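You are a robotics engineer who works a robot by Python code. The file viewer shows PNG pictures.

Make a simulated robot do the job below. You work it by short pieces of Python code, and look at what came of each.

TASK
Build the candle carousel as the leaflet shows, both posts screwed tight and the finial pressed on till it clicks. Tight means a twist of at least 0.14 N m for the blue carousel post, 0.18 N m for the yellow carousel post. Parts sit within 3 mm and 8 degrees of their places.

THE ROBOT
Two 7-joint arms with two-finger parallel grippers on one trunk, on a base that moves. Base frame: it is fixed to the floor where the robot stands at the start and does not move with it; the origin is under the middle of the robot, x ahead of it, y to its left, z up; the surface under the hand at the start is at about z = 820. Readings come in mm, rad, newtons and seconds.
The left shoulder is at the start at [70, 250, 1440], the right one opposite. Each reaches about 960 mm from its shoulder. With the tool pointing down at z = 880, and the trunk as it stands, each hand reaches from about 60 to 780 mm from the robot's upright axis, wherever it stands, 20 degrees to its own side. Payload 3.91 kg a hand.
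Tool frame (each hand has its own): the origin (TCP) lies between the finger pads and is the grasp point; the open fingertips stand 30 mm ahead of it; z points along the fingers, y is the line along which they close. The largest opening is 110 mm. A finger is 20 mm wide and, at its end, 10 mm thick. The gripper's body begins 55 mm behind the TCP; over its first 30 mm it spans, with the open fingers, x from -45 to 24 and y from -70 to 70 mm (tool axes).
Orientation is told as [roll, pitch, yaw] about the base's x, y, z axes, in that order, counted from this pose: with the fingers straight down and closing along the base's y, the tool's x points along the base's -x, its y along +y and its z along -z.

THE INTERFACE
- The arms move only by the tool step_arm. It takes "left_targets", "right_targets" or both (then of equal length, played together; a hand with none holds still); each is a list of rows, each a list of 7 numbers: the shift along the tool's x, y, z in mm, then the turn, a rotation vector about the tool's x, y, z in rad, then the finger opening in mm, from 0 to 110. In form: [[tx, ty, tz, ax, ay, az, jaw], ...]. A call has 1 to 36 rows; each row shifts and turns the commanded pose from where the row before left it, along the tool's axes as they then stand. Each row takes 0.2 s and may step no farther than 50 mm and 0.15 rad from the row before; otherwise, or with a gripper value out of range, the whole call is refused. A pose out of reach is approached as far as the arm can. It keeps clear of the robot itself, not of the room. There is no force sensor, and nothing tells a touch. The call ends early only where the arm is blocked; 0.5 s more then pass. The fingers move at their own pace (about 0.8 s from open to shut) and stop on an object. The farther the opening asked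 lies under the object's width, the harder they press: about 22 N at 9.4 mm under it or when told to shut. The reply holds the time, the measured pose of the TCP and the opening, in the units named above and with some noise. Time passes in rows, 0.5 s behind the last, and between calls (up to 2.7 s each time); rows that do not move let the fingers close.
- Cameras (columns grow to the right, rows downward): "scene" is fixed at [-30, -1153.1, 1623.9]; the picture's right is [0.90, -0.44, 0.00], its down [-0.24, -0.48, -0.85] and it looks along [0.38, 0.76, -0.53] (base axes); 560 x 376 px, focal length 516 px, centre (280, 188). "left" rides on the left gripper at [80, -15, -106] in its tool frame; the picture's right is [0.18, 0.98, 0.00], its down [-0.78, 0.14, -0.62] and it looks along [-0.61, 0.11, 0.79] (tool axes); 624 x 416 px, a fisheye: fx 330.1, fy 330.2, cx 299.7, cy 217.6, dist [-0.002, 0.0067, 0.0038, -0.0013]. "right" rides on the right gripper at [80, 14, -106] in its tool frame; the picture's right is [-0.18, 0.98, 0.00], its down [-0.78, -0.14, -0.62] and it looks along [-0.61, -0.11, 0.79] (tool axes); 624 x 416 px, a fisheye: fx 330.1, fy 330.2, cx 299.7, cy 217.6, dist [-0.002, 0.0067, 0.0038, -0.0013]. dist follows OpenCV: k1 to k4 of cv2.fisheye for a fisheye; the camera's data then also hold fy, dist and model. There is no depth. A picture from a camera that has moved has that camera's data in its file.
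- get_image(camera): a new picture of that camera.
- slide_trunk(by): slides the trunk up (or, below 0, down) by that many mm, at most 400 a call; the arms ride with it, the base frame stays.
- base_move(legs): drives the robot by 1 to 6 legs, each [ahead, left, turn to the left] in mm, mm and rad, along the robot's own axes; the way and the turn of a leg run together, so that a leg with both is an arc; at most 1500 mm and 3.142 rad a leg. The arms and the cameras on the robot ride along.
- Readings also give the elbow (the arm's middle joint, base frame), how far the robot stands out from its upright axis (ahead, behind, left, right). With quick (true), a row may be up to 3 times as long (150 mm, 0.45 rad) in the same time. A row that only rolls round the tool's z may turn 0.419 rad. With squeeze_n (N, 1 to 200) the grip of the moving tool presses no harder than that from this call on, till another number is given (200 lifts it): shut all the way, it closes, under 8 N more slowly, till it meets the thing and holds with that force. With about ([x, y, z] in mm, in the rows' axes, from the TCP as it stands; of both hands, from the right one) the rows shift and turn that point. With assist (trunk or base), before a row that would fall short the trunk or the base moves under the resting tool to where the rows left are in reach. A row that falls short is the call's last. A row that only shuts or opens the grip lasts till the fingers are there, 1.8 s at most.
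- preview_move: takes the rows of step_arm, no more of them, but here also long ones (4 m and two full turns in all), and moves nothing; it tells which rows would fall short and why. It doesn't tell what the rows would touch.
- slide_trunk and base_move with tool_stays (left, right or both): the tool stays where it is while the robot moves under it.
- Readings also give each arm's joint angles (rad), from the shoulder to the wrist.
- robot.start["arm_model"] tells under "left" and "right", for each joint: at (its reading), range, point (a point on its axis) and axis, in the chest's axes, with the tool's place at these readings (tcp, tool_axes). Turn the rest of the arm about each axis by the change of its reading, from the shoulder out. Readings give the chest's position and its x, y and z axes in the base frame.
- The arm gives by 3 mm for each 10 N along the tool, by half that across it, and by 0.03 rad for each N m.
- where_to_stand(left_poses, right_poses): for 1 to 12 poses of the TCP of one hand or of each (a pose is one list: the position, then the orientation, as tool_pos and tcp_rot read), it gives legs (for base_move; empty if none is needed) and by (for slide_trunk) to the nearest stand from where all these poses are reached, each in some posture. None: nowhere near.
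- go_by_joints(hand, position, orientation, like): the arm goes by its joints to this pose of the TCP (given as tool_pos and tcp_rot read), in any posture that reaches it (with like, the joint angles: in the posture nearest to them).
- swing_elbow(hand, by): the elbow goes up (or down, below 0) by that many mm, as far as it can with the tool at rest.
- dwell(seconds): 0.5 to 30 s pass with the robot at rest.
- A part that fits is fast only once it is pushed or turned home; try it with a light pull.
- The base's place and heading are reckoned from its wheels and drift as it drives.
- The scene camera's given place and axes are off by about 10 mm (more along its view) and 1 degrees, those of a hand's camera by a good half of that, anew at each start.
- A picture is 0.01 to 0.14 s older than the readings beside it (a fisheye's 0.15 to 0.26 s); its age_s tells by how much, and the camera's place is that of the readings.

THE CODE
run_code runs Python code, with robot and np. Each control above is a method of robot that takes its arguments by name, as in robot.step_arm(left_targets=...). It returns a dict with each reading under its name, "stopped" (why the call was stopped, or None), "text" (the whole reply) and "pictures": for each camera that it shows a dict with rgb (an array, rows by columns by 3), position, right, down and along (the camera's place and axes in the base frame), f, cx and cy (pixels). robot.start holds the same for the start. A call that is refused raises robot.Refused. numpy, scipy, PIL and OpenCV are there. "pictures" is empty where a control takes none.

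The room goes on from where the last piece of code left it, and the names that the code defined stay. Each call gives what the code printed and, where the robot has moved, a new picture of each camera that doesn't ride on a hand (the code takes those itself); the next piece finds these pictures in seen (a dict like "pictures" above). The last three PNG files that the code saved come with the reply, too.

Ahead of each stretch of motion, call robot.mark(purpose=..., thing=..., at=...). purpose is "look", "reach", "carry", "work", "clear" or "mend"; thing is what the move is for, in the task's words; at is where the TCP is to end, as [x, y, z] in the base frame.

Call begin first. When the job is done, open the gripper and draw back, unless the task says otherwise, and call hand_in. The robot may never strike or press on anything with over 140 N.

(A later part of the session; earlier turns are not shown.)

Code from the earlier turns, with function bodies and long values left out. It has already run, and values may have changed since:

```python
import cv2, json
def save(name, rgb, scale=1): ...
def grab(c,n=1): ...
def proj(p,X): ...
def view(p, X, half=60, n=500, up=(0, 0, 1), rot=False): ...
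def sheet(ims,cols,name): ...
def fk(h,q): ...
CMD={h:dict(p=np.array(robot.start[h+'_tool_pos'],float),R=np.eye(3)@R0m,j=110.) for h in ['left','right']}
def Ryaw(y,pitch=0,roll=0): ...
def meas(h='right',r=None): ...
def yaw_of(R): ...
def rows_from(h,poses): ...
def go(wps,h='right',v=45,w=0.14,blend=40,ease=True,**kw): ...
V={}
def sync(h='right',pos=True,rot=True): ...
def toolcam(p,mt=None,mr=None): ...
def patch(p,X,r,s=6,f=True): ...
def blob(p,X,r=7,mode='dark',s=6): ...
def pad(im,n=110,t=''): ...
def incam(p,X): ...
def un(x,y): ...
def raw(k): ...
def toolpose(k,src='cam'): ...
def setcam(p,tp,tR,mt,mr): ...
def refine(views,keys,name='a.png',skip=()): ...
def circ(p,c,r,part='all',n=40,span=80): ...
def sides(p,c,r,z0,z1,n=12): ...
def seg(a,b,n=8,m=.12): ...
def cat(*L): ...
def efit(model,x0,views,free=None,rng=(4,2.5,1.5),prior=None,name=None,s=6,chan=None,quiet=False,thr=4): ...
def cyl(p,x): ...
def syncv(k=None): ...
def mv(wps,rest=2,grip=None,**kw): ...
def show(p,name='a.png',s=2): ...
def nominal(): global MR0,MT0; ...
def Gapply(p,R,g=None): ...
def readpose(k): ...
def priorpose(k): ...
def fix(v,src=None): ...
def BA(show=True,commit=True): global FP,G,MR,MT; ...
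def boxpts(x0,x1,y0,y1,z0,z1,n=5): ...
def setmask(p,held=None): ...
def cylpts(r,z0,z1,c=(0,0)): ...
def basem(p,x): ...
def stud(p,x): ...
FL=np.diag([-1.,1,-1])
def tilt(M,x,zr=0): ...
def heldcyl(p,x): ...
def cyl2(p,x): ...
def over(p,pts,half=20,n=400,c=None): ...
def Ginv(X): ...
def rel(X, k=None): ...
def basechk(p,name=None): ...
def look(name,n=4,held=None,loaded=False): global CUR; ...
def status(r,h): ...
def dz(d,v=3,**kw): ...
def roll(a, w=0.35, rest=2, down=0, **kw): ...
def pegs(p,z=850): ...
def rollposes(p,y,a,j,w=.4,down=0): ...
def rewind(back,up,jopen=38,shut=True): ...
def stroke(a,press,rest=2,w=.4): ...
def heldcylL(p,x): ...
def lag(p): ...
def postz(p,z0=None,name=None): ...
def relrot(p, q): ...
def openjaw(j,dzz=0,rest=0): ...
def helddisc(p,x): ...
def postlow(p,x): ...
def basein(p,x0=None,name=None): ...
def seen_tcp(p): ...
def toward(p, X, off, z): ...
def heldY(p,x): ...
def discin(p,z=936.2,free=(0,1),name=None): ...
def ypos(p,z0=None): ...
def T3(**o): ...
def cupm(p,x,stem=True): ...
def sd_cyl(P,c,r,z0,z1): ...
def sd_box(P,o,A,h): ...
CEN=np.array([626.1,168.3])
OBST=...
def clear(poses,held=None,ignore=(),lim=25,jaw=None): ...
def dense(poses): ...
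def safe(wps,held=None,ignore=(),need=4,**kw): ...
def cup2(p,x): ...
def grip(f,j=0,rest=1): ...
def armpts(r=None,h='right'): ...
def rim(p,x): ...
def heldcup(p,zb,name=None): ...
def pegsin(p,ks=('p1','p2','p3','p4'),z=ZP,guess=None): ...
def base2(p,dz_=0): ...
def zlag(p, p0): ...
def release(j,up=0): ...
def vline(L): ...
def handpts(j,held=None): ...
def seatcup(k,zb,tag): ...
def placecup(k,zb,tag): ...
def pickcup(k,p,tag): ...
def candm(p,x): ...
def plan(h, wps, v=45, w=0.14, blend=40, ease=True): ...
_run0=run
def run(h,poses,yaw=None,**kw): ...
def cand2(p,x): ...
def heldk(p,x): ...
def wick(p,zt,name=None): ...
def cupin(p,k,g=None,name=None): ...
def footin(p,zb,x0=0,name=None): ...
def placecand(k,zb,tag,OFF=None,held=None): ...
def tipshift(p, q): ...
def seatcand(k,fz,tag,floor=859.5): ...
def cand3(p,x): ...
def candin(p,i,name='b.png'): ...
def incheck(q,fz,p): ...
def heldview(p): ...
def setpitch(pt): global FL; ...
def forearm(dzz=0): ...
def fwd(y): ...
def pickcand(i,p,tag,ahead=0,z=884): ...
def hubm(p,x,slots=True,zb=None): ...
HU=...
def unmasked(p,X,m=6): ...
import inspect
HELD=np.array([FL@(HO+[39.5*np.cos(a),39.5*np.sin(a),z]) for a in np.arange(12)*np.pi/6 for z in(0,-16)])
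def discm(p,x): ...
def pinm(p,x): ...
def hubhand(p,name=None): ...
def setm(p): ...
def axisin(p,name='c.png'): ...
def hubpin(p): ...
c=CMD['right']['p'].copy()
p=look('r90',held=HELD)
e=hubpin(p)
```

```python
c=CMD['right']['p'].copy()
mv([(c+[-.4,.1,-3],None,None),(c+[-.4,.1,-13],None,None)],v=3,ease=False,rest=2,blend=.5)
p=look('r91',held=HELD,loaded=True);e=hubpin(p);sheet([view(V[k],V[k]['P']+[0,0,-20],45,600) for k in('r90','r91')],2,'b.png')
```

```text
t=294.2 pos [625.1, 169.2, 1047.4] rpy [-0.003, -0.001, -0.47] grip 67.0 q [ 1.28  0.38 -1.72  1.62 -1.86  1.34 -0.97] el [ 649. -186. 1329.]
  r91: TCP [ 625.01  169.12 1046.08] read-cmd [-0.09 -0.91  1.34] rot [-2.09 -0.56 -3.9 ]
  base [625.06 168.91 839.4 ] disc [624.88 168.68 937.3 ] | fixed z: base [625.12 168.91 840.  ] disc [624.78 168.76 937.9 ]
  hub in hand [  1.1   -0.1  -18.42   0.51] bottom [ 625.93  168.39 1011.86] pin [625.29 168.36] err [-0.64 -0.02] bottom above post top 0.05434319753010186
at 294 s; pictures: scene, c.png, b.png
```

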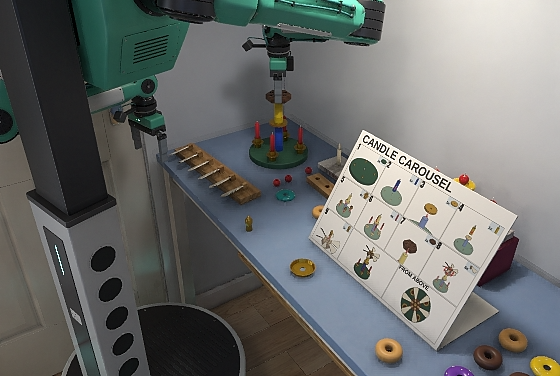

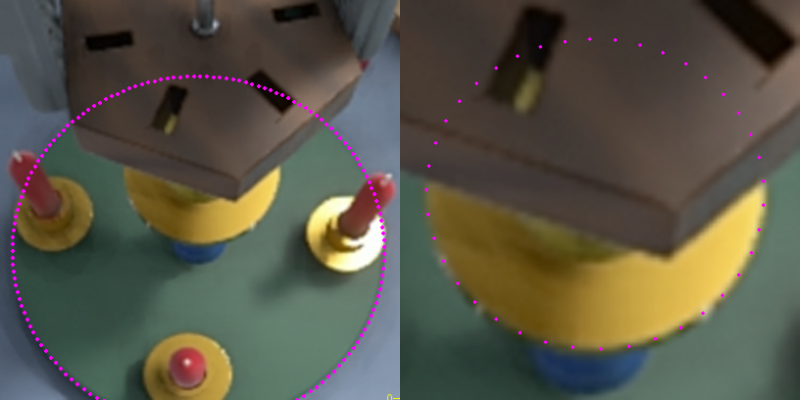

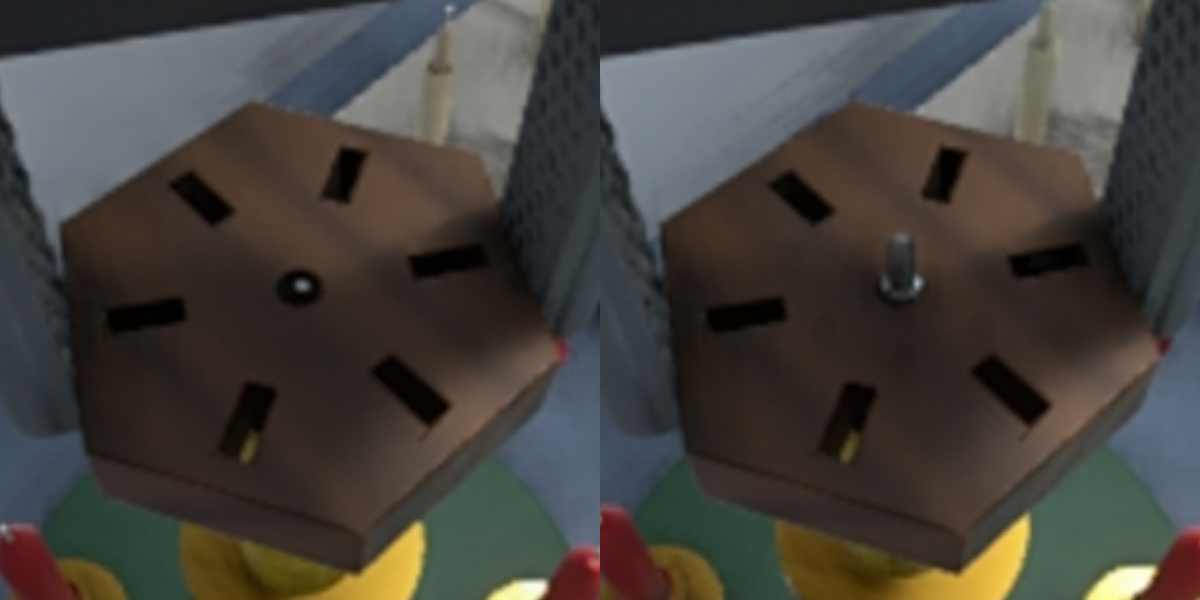

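```python
def vis(X,lo=0,maxd=420,marg=15):
    out=[]
    for k,v in V.items():
        uv=proj(v,X);d=X-v['position']
        if d@v['along']>0 and marg<uv[0]<624-marg and marg<uv[1]<416-marg and np.linalg.norm(d)<maxd:
            if 'mask' in v and v['mask'][int(uv[1]),int(uv[0])]: continue
            if uv[1]>270 and 80<uv[0]<560: continue
            out.append((k,np.linalg.norm(d),np.degrees(np.arctan2(-d[1],-d[0]))))
    return out
X=np.array([420.,-9,858]);L=vis(X);print([(k,int(d),int(a)) for k,d,a in L])
L=sorted(L,key=lambda t:t[1]);ims=[];seen_=[]
for k,d,a in L:
    if any(np.linalg.norm(V[k]['position']-V[s]['position'])<25 for s in seen_): continue
    seen_.append(k);im=view(V[k],X-[15,0,0],60,400);cv2.putText(im,k+' %d'%d,(5,20),0,.7,(255,0,0),2);ims.append(im)
sheet(ims[:16],4,'a.png')
```

```text
[('r0', 351, -132), ('r2', 414, -97), ('r60', 368, 70), ('r61a', 351, 70), ('r61b', 345, 70), ('r61c', 343, 70), ('r64', 368, 11), ('r65a', 354, 11), ('r69', 381, 11), ('r70a', 369, 11), ('r70b', 364, 11), ('r70c', 359, 11), ('r70d', 358, 11), ('r70e', 357, 11), ('r77', 376, 75), ('r78a', 366, 75), ('r78b', 361, 75), ('r78c', 355, 75), ('r86', 393, 58), ('r89', 419, 59), ('r90', 412, 59), ('r91', 403, 59)]
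at 294 s; pictures: a.png
```

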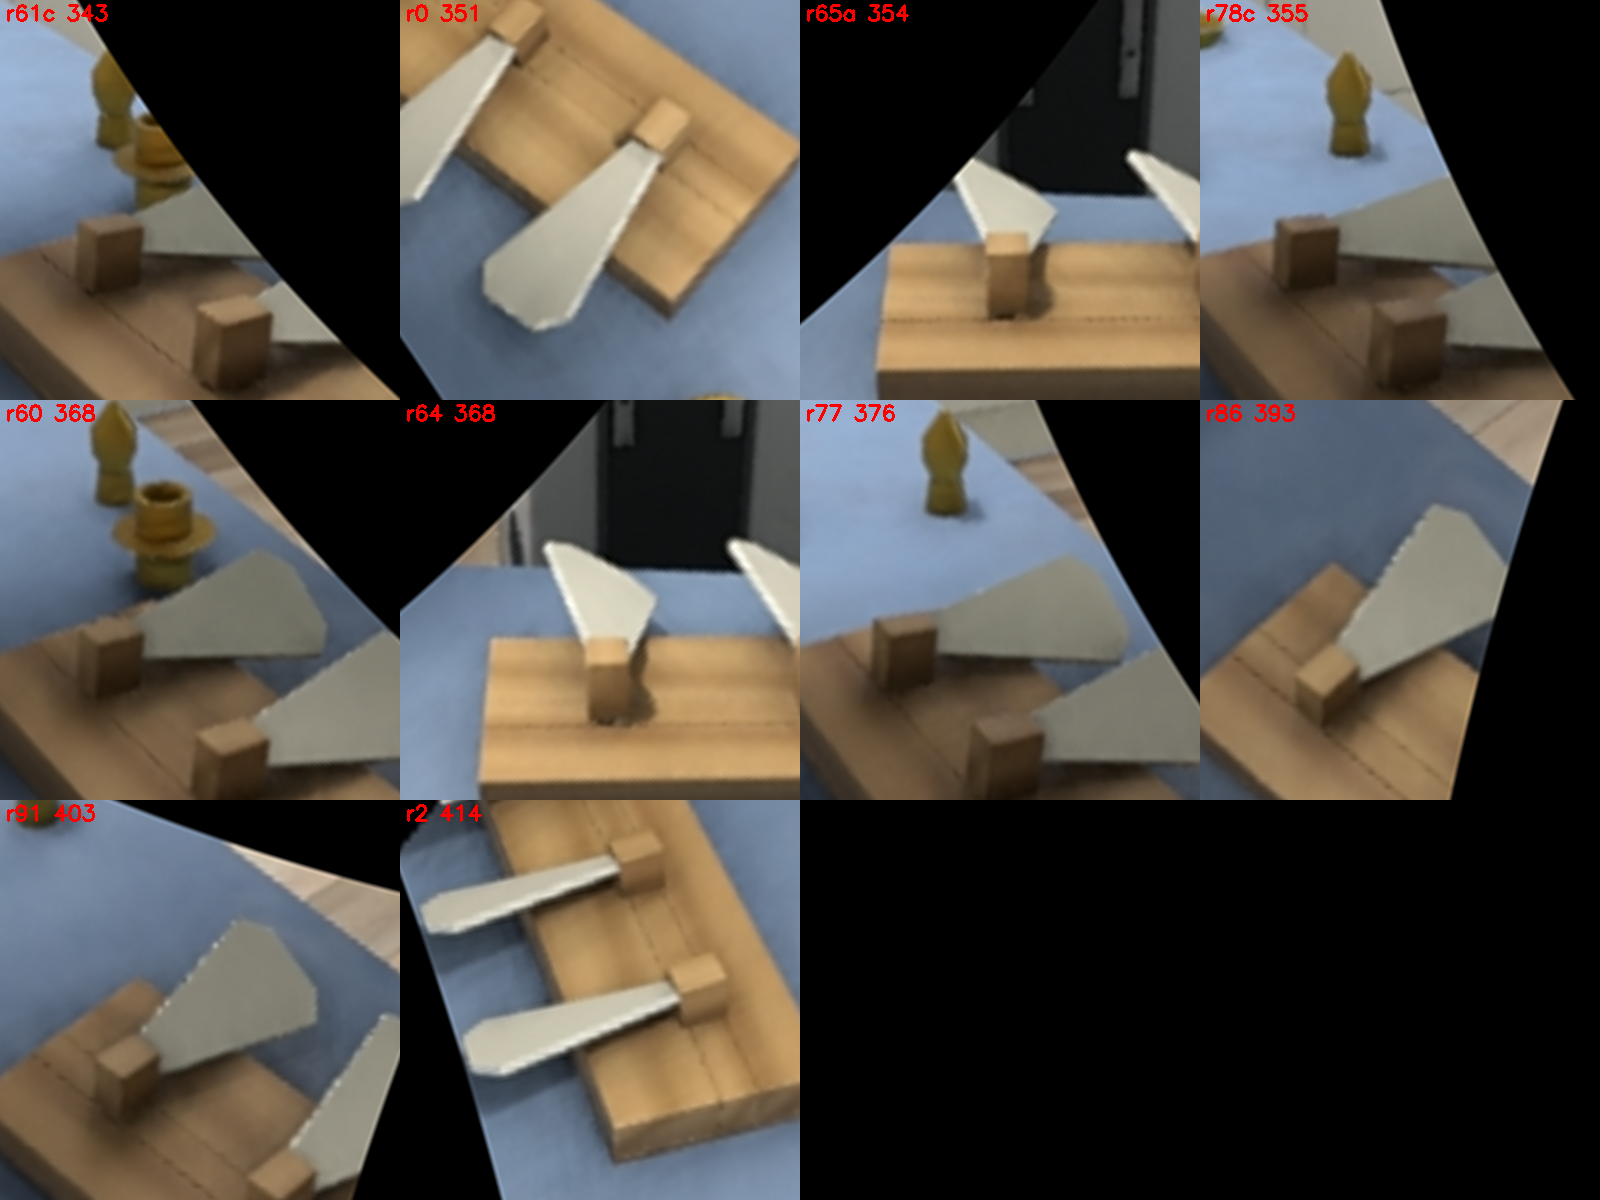

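```python
def boxm(p,x,n=5,bottom=True,top=True):
    cx,cy,zt,th,a,b,h=x[:7];u=np.array([np.cos(th),np.sin(th),0]);v=np.array([-u[1],u[0],0]);c=np.array([cx,cy,zt]);Z=np.array([0,0,-h])
    C=[c+u*a+v*b,c-u*a+v*b,c-u*a-v*b,c+u*a-v*b];N=[v,-u,-v,u]
    key=id(p['rgb']),n
    visf=[(p['position']-C[i])@N[i]>2 for i in range(4)] if boxm.vis is None else boxm.vis(p)
    L=[]
    for i in range(4):
        j=(i+1)%4
        if top: L.append(seg(C[i],C[j],n,.18))
        if visf[i] and bottom: L.append(seg(C[i]+Z,C[j]+Z,n,.18))
        if visf[i] or visf[i-1]: L.append(seg(C[i],C[i]+Z,n+2,.15))
    return cat(*L)
boxm.vis=None
def boxfit(x0,views,free,**kw):
    x0=np.array(x0,float);cx,cy,zt,th,a,b,h=x0[:7];u=np.array([np.cos(th),np.sin(th),0]);v=np.array([-u[1],u[0],0]);c=np.array([cx,cy,zt])
    C=[c+u*a+v*b,c-u*a+v*b,c-u*a-v*b,c+u*a-v*b];N=[v,-u,-v,u]
    boxm.vis=lambda p:[(p['position']-C[i])@N[i]>2 for i in range(4)]
    try: return efit(boxm,x0,views,free=free,prior=[30,30,30,.3,5,5,10][:len(x0)],**kw)
    finally: boxm.vis=None
vs=[V[k] for k in('r60','r64','r77','r86','r0','r2','r91','r78c')]
B1=boxfit([429,-9,862,0.21,8,6,22],vs,[0,1,2,4,5,6],rng=(4,3,2,1.5),name='a.png',thr=2)
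```

```text
fit [431.9   -7.67 858.63   0.21   7.63   0.25  25.98] med res 0.52 n ['44/51', '18/39', '34/51', '33/51', '35/51', '35/51', '36/51', '31/51']
at 294 s; pictures: a.png
```

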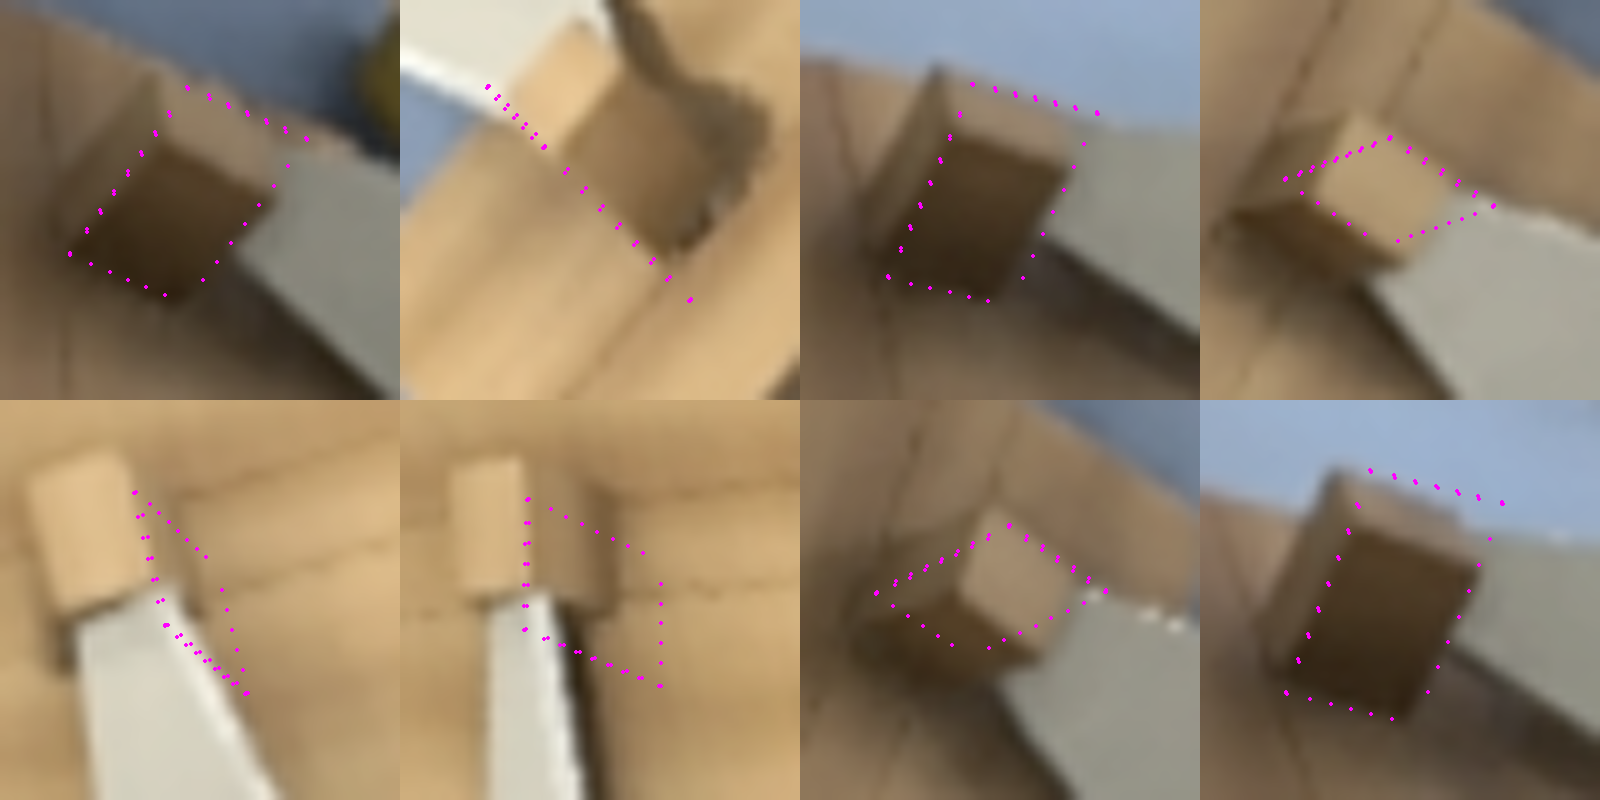

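```python
def vpt(p,X,half,n,x,y,up=(0,0,1)):
    X=np.asarray(X,float);a=X-p['position'];a/=np.linalg.norm(a);r=np.cross(a,up);r/=np.linalg.norm(r);d=np.cross(a,r)
    return X+(x-n/2)/(n/2)*half*r+(y-n/2)/(n/2)*half*d
def vtri(X,half,n,**obs):
    A=np.zeros((3,3));b=np.zeros(3);Ls=[]
    for k,(x,y) in obs.items():
        o=V[k]['position'];d=vpt(V[k],X,half,n,x,y)-o;d/=np.linalg.norm(d);M=np.eye(3)-np.outer(d,d);A+=M;b+=M@o;Ls.append((M,o))
    P=np.linalg.solve(A,b);print(P,[round(float(np.linalg.norm(M@(P-o))),1) for M,o in Ls]);return P
X0=[405,-9,858]
T=vtri(X0,60,400,r61c=(110,223),r0=(261,122),r65a=(207,242),r78c=(107,223),r60=(110,230),r64=(207,251),r77=(105,222),r86=(127,271),r91=(128,258),r2=(297,172))
B1=boxfit([*T,0.21,8,6,20],vs,[0,1,2,4,5,6],rng=(2,1.5,1.2),name='a.png',thr=2)
# blade corners
for nm,o in dict(up=dict(r0=(85,260),r60=(262,150),r64=(150,143),r77=(270,156),r86=(238,105),r91=(243,120),r2=(72,258)),lo=dict(r0=(172,318),r60=(322,256),r64=(256,203),r77=(322,260),r91=(315,218))).items():
    P=vtri(X0,60,400,**o);d=P-B1[:3];print(nm,d@[np.cos(.21),np.sin(.21),0],d@[-np.sin(.21),np.cos(.21),0],d[2])
```

```text
[435.71  -0.77 859.48] [0.3, 0.5, 0.8, 1.4, 0.3, 0.7, 0.6, 1.0, 0.5, 0.6]
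fit [436.04  -1.1  859.16   0.21   7.71   5.63  19.01] med res 0.31 n ['43/51', '31/39', '34/51', '37/51', '33/51', '41/51', '33/51', '29/51']
[373.54 -24.88 861.44] [20.7, 3.7, 6.8, 3.6, 4.9, 4.0, 8.7]
up -66.0791978916405 -10.232330736453028 2.279538838531721
[367.89  -7.65 830.82] [22.2, 4.3, 11.1, 2.7, 5.8]
lo -68.01563766873332 7.79061155727222 -28.342856904080463
at 294 s; pictures: a.png
```

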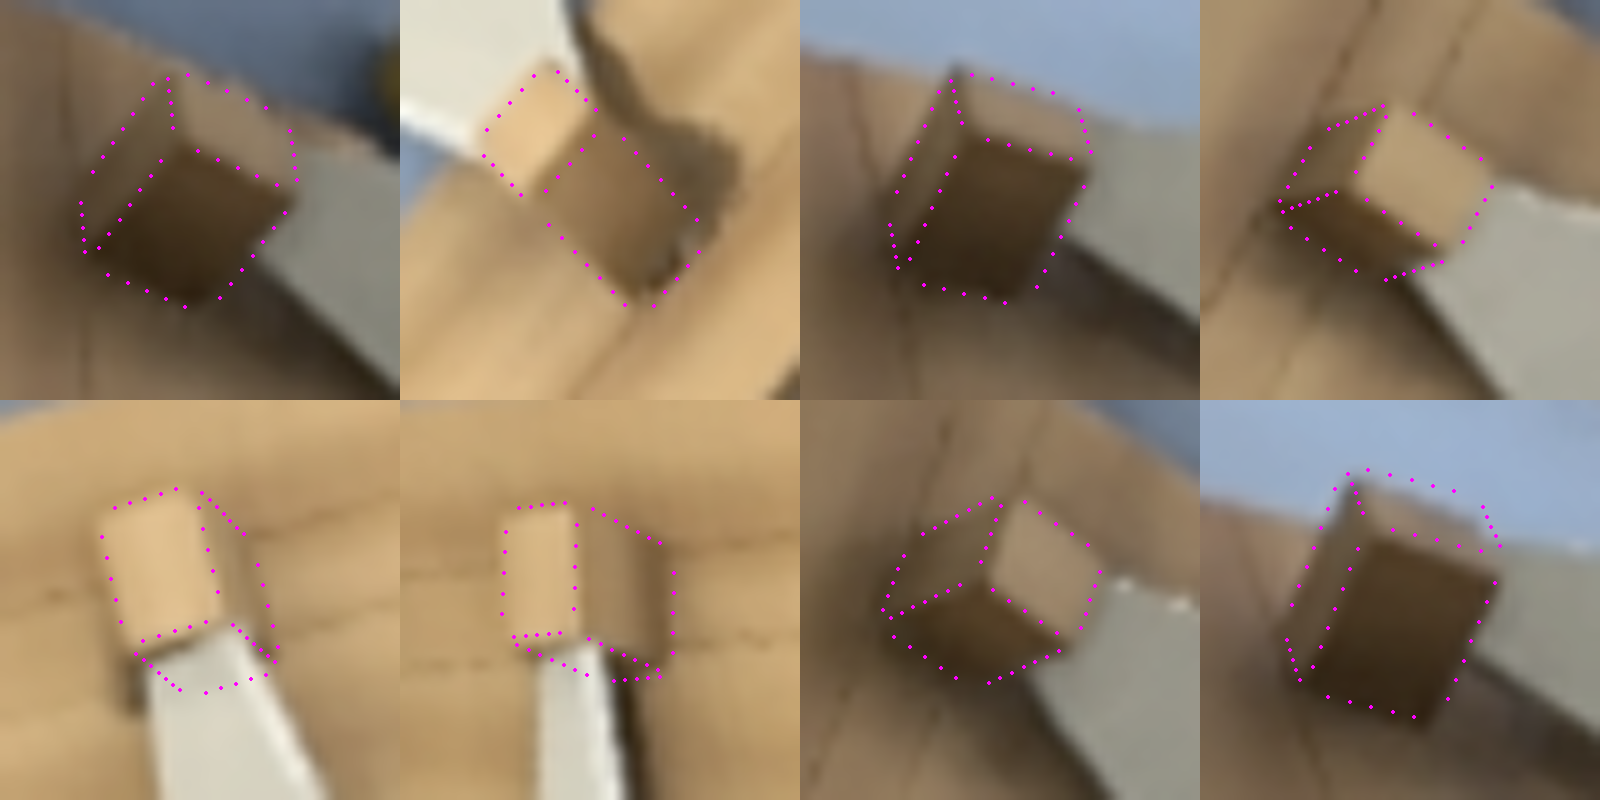

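```python
for nm,o in dict(up=dict(r0=(172,318),r60=(262,150),r64=(150,143),r77=(270,156),r86=(238,105),r91=(243,120)),lo=dict(r0=(85,260),r60=(322,256),r64=(256,203),r77=(322,260),r91=(315,218))).items():
    P=vtri(X0,60,400,**o);d=P-B1[:3];print(nm,d@[np.cos(.21),np.sin(.21),0],d@[-np.sin(.21),np.cos(.21),0],d[2])
def edges(x0,x1,y0,y1,z0,z1,n=12):
    P=[]
    for t in np.linspace(0,1,n):
        for a in(0,1):
            for b in(0,1):
                P+= [[x0+(x1-x0)*t,(y0,y1)[a],(z0,z1)[b]],[(x0,x1)[a],y0+(y1-y0)*t,(z0,z1)[b]],[(x0,x1)[a],(y0,y1)[b],z0+(z1-z0)*t]]
    return np.array(P)
ims=[]
for k in('r83','r71','r80a'):
    q=toolcam(V[k]);j=V[k]['jaw']/2;print(k,j)
    for s in(1,-1):
        E=edges(-10,10,s*j,s*(j+10),10,30);ims.append(over(q,E,42,600,c=np.array([0,s*(j+6),12.])))
sheet(ims,3,'a.png')
l=grab('left',4);save('b.png',np.rot90(l['rgb'],2),2)
```

```text
[374.64 -31.63 857.58] [2.0, 0.4, 1.4, 0.4, 0.4, 0.9]
up -66.41398094506486 -17.066466045592016 -1.5857284956103967
[369.49   3.31 837.82] [0.6, 1.1, 0.4, 0.1, 1.3]
lo -64.16851523629873 18.17941644415521 -21.339900133936794
r83 42.05
r71 13.6
r80a 11.45
at 294 s; pictures: a.png, b.png
```

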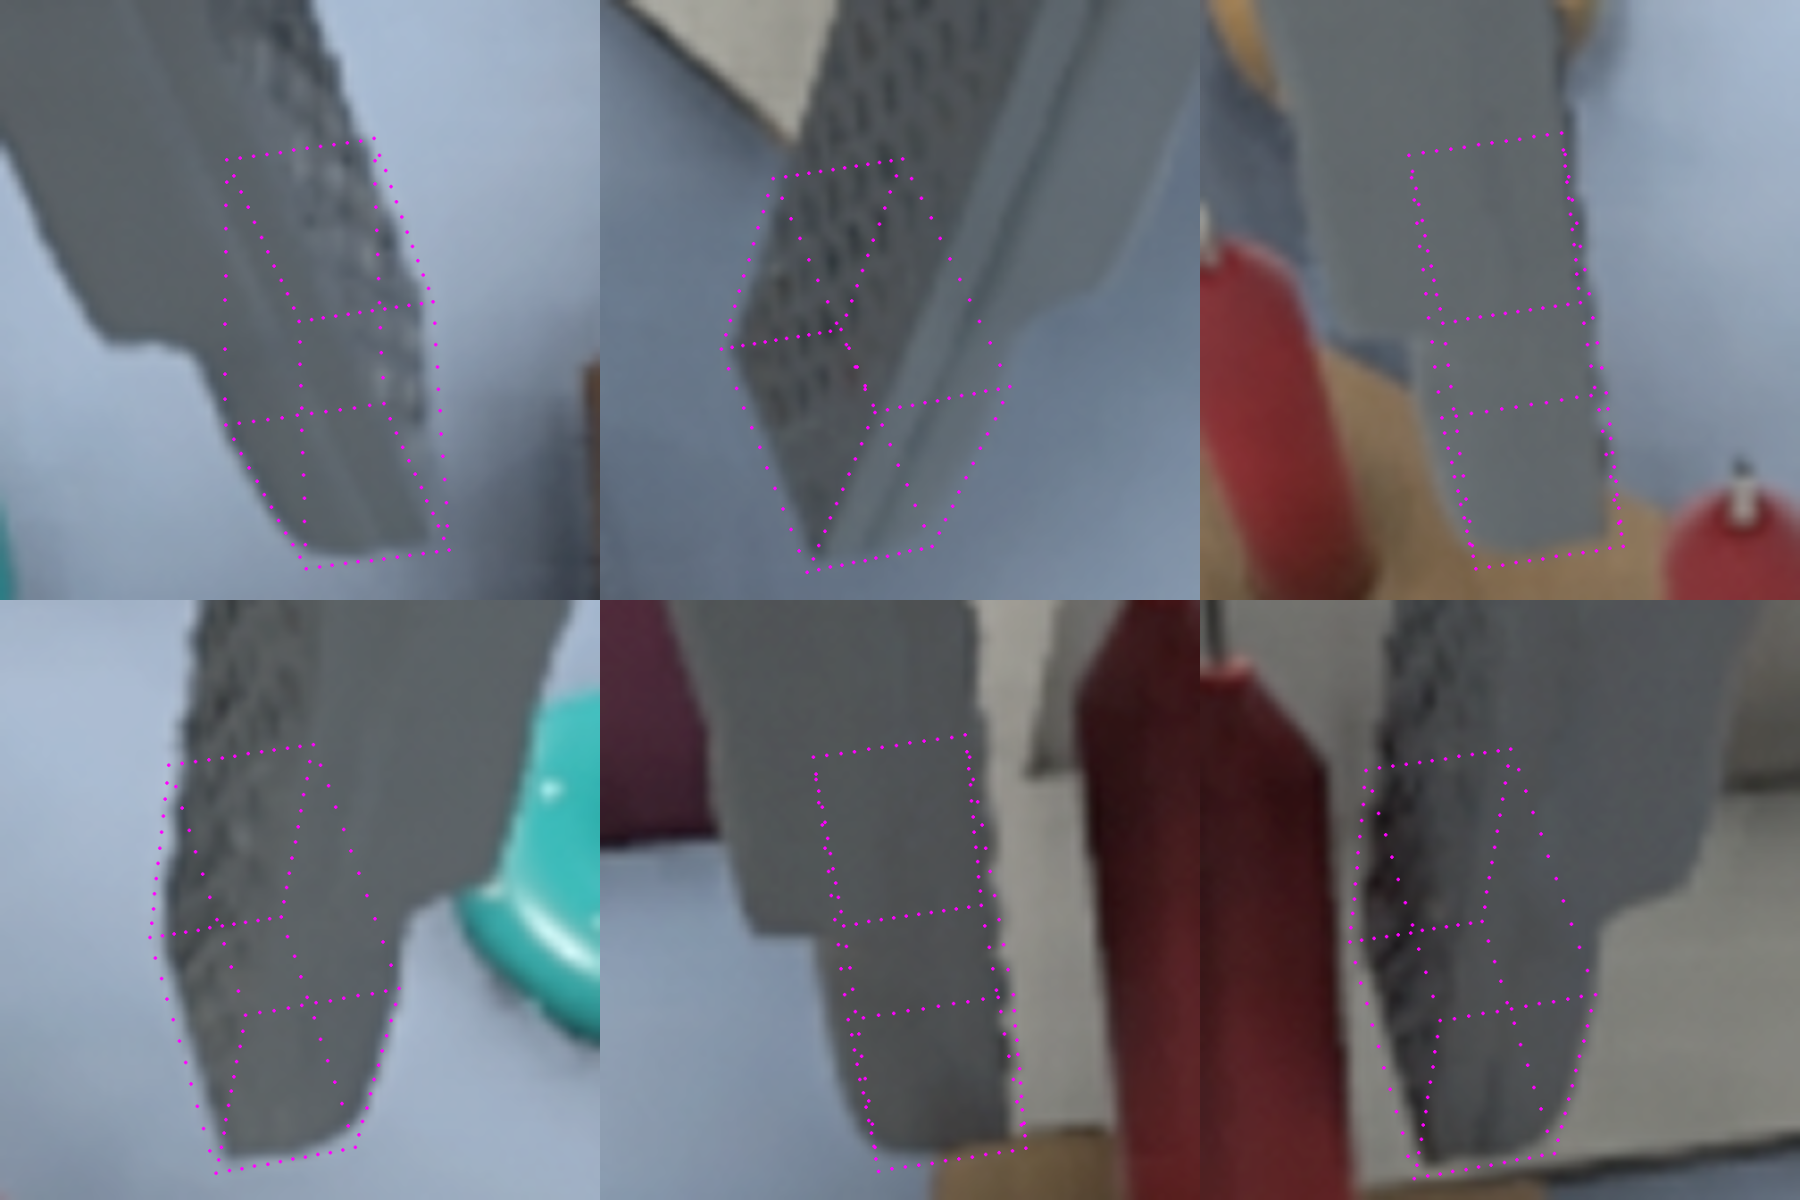

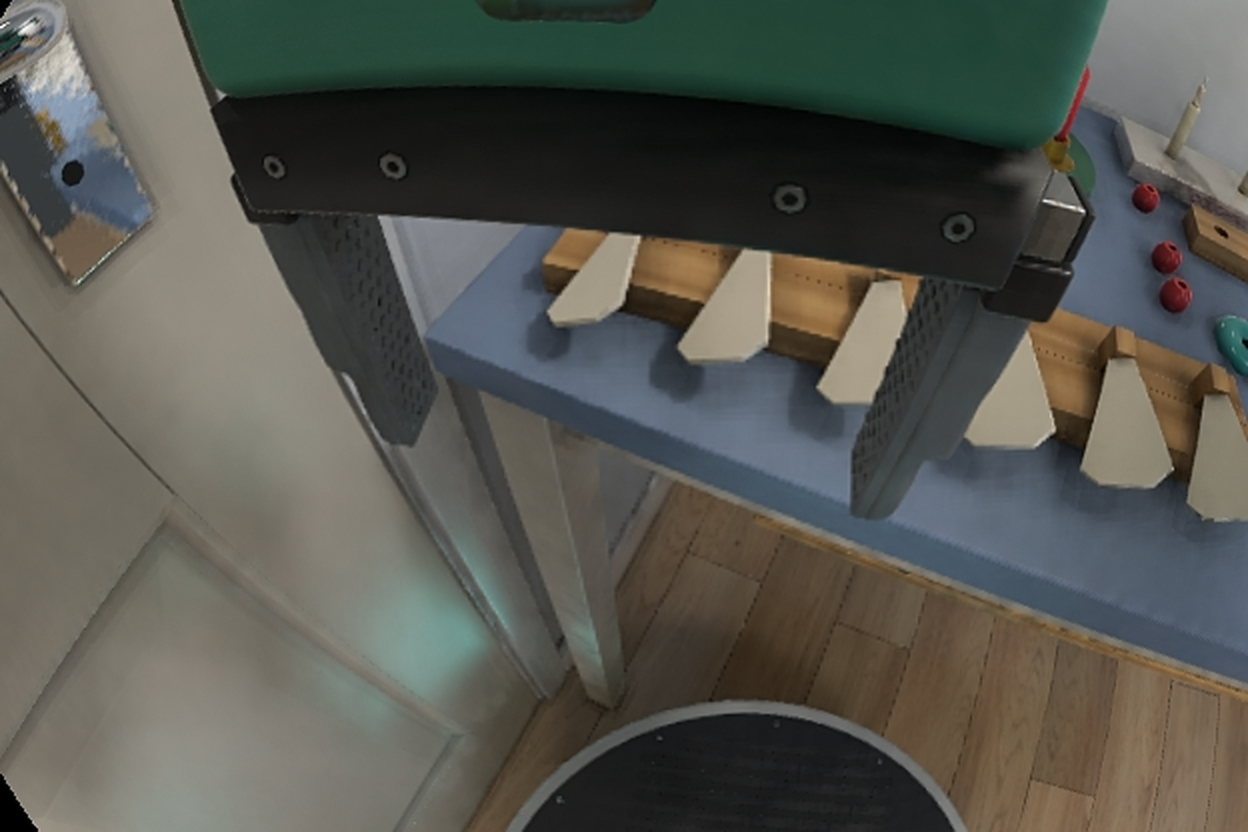

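```python
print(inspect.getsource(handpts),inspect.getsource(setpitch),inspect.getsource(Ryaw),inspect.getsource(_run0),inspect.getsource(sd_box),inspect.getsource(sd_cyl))
BL=[];ims=[]
for i in range(6):
    X=B1[:3]+i*62*np.array([-np.sin(.21),np.cos(.21),0]) if i<2 else BL[-1][:3]+(BL[-1][:3]-BL[0][:3])/(i-1)
    L=sorted(vis(X,maxd=480),key=lambda t:t[1]);ks=[]
    for k,d,a in L:
        if not any(np.linalg.norm(V[k]['position']-V[s]['position'])<40 for s in ks): ks.append(k)
    ks=ks[:6]
    x=boxfit([*X[:2],859.2,0.21,7.8,5.8,19.5],[V[k] for k in ks],[0,1],rng=(3,2,1.2),thr=2);BL.append(x);print(ks)
    ims+=[cv2.resize(m,(250,250)) for m in efit.ims]+[np.zeros((250,250,3),np.uint8)]*(6-len(ks))
sheet(ims,6,'a.png')
```

```text
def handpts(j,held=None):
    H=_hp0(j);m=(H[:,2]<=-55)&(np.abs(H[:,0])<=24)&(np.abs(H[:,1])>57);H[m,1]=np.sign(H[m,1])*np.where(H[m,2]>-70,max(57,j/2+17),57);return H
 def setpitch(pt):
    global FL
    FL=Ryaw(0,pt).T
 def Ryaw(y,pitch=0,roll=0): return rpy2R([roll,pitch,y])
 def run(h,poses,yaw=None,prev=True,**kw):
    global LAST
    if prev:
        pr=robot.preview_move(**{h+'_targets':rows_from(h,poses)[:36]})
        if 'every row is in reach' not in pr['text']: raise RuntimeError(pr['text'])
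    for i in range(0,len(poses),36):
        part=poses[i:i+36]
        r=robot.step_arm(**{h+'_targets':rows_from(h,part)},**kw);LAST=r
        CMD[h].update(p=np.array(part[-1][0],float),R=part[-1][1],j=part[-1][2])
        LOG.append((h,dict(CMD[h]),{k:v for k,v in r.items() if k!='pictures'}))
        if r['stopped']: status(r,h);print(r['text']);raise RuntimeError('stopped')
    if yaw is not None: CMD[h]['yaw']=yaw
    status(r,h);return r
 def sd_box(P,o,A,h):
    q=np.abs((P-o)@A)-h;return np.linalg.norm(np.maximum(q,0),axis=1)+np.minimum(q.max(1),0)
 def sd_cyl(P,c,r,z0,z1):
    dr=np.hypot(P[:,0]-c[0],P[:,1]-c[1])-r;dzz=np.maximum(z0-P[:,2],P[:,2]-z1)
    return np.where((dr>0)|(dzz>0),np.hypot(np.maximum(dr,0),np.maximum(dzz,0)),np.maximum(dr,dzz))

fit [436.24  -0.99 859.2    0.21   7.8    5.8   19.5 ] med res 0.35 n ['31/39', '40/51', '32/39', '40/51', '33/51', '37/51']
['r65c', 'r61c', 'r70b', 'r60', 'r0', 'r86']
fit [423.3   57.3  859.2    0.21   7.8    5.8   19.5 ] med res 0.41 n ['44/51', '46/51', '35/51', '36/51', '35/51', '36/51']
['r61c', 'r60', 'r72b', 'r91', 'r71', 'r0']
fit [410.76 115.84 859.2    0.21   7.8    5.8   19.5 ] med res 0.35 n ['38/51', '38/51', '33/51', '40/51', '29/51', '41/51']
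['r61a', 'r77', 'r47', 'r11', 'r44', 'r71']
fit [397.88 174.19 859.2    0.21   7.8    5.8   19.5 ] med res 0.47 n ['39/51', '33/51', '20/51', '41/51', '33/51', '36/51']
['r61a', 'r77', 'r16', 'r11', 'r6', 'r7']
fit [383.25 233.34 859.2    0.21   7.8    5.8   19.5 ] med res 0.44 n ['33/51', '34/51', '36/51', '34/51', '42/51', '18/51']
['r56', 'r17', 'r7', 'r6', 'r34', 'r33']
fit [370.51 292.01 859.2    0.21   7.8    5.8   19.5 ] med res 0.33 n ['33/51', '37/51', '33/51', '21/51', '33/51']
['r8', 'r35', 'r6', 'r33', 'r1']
at 294 s; pictures: a.png
```

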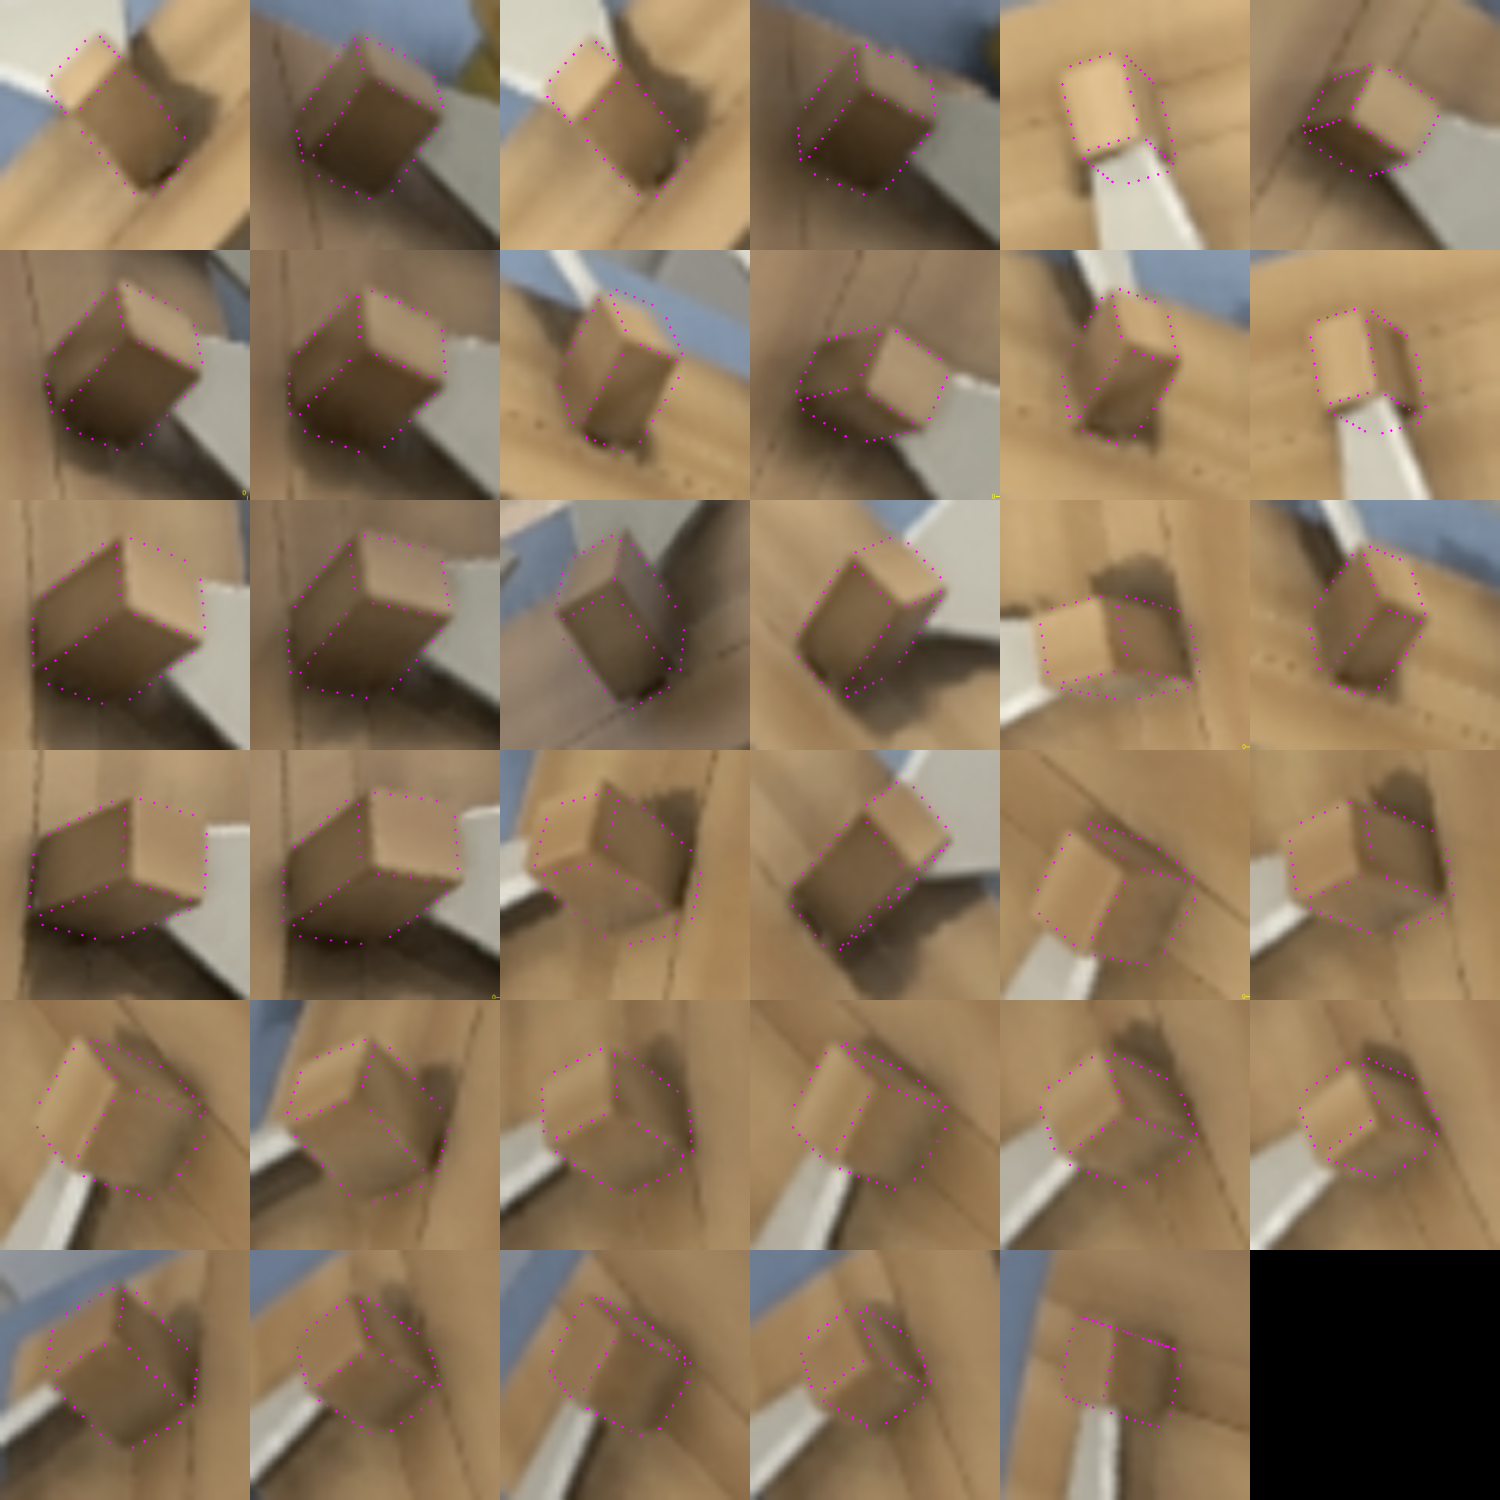

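```python
RA=0.2206;PT=-0.26;yawP=RA-np.pi
SL=np.radians([63,3,-57,-117,-177,-237])
def f3(a): return np.array([np.cos(a),np.sin(a),0])
def l3(a): return np.array([-np.sin(a),np.cos(a),0])
GO=np.array([-0.7,0,24.4])
def prev(wps):
    poses,y=plan('right',wps,v=140,w=.4,ease=False)
    r=robot.preview_move(right_targets=rows_from('right',poses)[:36]);return len(poses),r
c=CMD['right']['p'].copy()
for bi,th in zip((2,1,3,0,4,5),SL):
    Pk=BL[bi][:3]+[0,0,24.4];Ps=np.r_[CEN,1071.]+22*f3(th)
    n,r=prev([(c+[0,0,40],None,None),(Ginv(Pk+[0,0,190]),yawP,22,PT),(Ginv(Pk),None,None),(Ginv(Pk+[0,0,220]),None,None),(Ginv(Ps+[0,0,30]),th,None),(Ginv(Ps),None,None)])
    print(bi,round(th,2),n,r['text'][:400]);
print(r.keys()); print(np.unique(handpts(12),axis=0)[[0,-1]],handpts(12).min(0),handpts(12).max(0))
```

```text
2 1.1 19 every row is in reach
1 0.05 17 every row is in reach
3 -0.99 14 every row is in reach
0 -2.04 11 every row is in reach
4 -3.09 11 every row is in reach
5 -4.14 12 every row is in reach
dict_keys(['stopped', 'text', 'every row is in reach', 'pictures'])
[[ -46.97   -9.9  -235.  ]
 [ 108.     42.    -92.  ]] [ -46.97  -57.   -235.  ] [108.  57.  30.]
at 294 s; pictures: scene
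```

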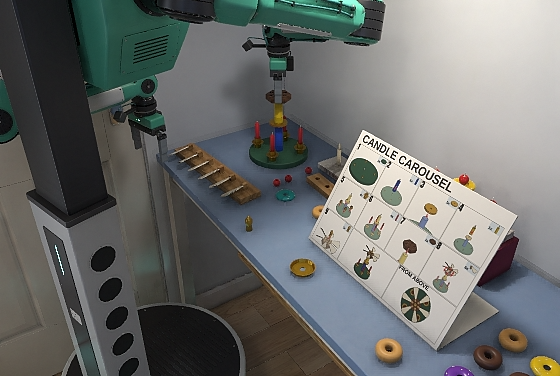

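```python
robot.mark(purpose='clear',thing='hub',at=[625,169,1082])
release(80,up=1.0)
mv([],rest=1)
p=look('r92');b,d=axisin(p,None);HW=efit(hubm,np.r_[CEN,1027,0.05,HU[4:]],[p],free=[0,1,2,3],name='b.png');print('hub top over base',HW[2]-b[2],np.degrees(HW[3]))
OBST['hub']=lambda P:sd_cyl(P,CEN,39.5,1011,1027)
c=CMD['right']['p'].copy()
mv([(c+[0,0,30],None,None)],v=20,ease=False,rest=0)
def pickpos(i,up=0): return BL[i][:3]+GO[0]*f3(yawP)+[0,0,GO[2]+up]
robot.mark(purpose='reach',thing='blade',at=pickpos(2).tolist())
safe([(c+[-25,-5,50],-0.6,70),(Ginv(pickpos(2,150)+[10,0,0]),-2.3,30,PT*.8),(Ginv(pickpos(2,22)),yawP,24,PT)],ignore=('rack',),blend=70)
setpitch(PT);p=look('r93');show(p,'a.png')
```

```text
t=294.9 pos [625.5, 170.8, 1045.1] rpy [-0.007, 0.0, -0.47] grip 80.2 q [ 1.28  0.37 -1.72  1.61 -1.85  1.34 -0.98] el [ 649. -186. 1329.]
t=295.2 pos [625.5, 170.6, 1045.2] rpy [-0.005, -0.001, -0.472] grip 80.2 q [ 1.28  0.37 -1.72  1.61 -1.85  1.34 -0.98] el [ 649. -186. 1329.]
  r92: TCP [ 625.59  170.39 1045.92] read-cmd [0.69 0.5  0.25] rot [-2.56  0.15 -3.84]
  base [625.58 169.46 839.32] disc [625.3  169.03 937.22] | fixed z: base [625.65 169.46 840.  ] disc [625.18 169.12 937.9 ]
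fit [ 626.46  168.53 1027.39    0.05   34.13   15.77   22.99    5.75    1.98    3.03] med res 0.33 n ['120/132']
hub top over base 188.06939276991704 2.7801807289816365
t=296.0 pos [625.1, 170.9, 1078.7] rpy [-0.002, -0.002, -0.471] grip 80.2 q [ 1.32  0.39 -1.69  1.66 -1.82  1.39 -0.96] el [ 652. -193. 1342.]
  clearances {'pin': 18.3, 'hub': 20.3}
t=300.7 pos [413.3, 114.7, 905.6] rpy [0.004, -0.262, -2.922] grip 23.9 q [ 0.75  0.37 -1.59  1.75 -2.13  1.41  1.6 ] el [ 550. -225. 1161.]
  r93: TCP [412.42 115.11 905.73] read-cmd [ 1.37 -1.24  0.18] rot [-2.21 -1.32  0.88]
at 301 s; pictures: scene, b.png, a.png
```

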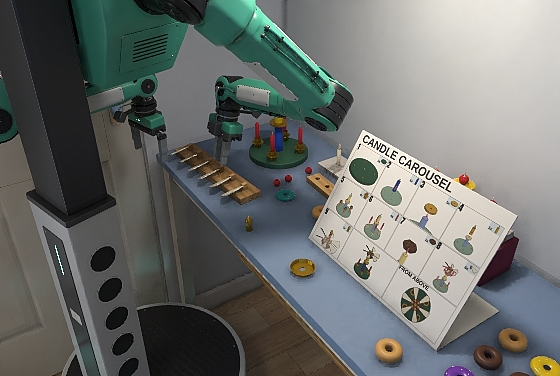

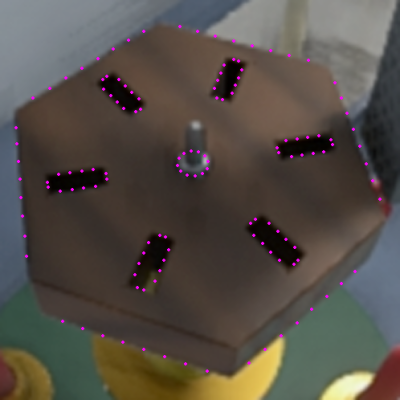

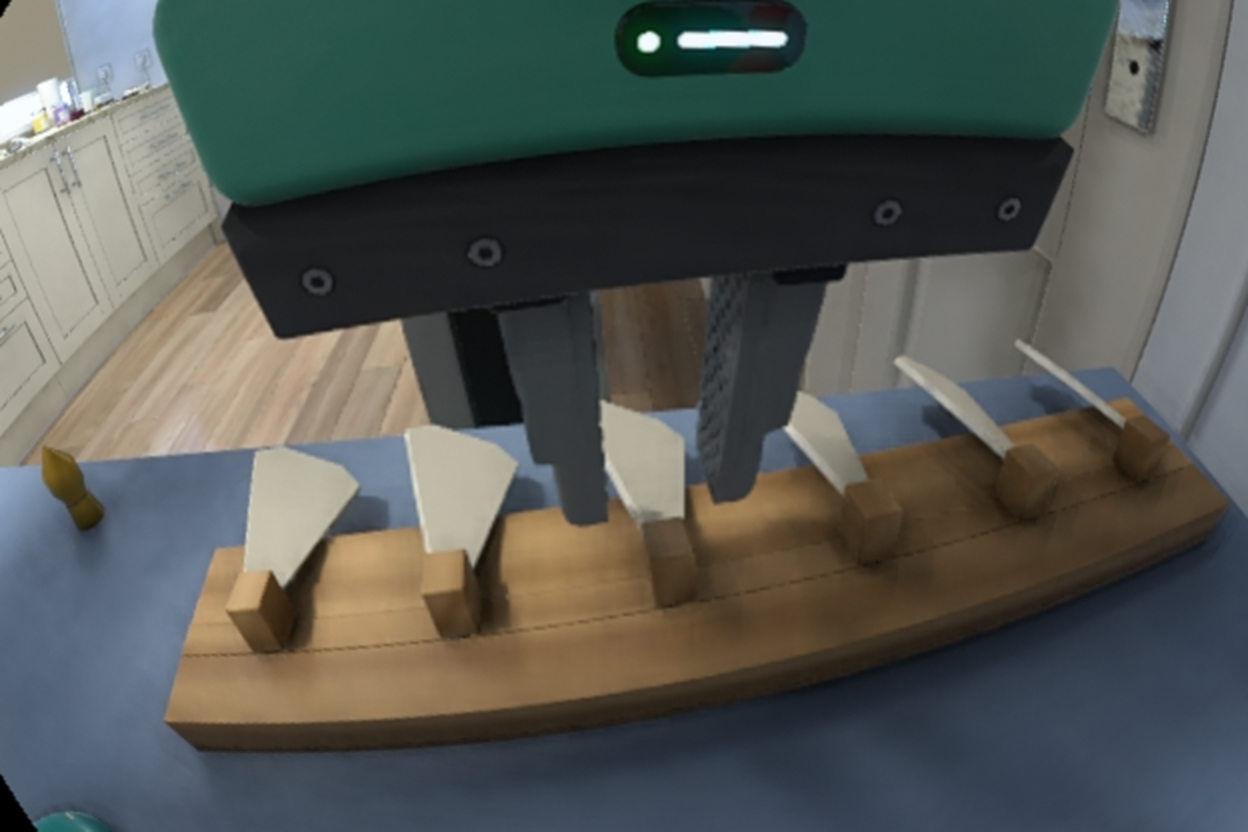

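```python
ims=[]
for i in range(6):
    x=boxfit([*BL[i][:2],859.2,RA,7.9,5.9,19.8],[p],[0,1,2] if i!=2 else [0,1,2],rng=(3,2,1.2),thr=2);print(x[:3]-BL[i][:3]);ims.append(efit.ims[0])
sheet(ims,3,'b.png')
def enh(im,lo=None,hi=None):
    im=im.astype(float);lo=np.percentile(im,1) if lo is None else lo;hi=np.percentile(im,99) if hi is None else hi
    return (np.clip((im-lo)/(hi-lo),0,1)**.8*255).astype(np.uint8)
sheet([enh(view(p,BL[i][:3]+[0,0,-6],25,600)) for i in range(6)],3,'a.png')
```

```text
fit [434.6   -1.89 858.14   0.22   7.9    5.9   19.8 ] med res 0.24 n ['37/51']
[-1.65 -0.9  -1.06]
fit [419.01  55.53 855.     0.22   7.9    5.9   19.8 ] med res 0.35 n ['42/51']
[-4.3  -1.77 -4.2 ]
fit [407.57 116.07 856.9    0.22   7.9    5.9   19.8 ] med res 0.24 n ['39/51']
[-3.19  0.23 -2.3 ]
fit [390.98 176.91 853.71   0.22   7.9    5.9   19.8 ] med res 0.26 n ['32/51']
[-6.9   2.72 -5.49]
fit [384.18 232.78 859.35   0.22   7.9    5.9   19.8 ] med res 0.22 n ['38/51']
[ 0.92 -0.56  0.15]
fit [376.61 285.47 863.65   0.22   7.9    5.9   19.8 ] med res 0.2 n ['38/51']
[ 6.1  -6.55  4.45]
at 301 s; pictures: b.png, a.png
```

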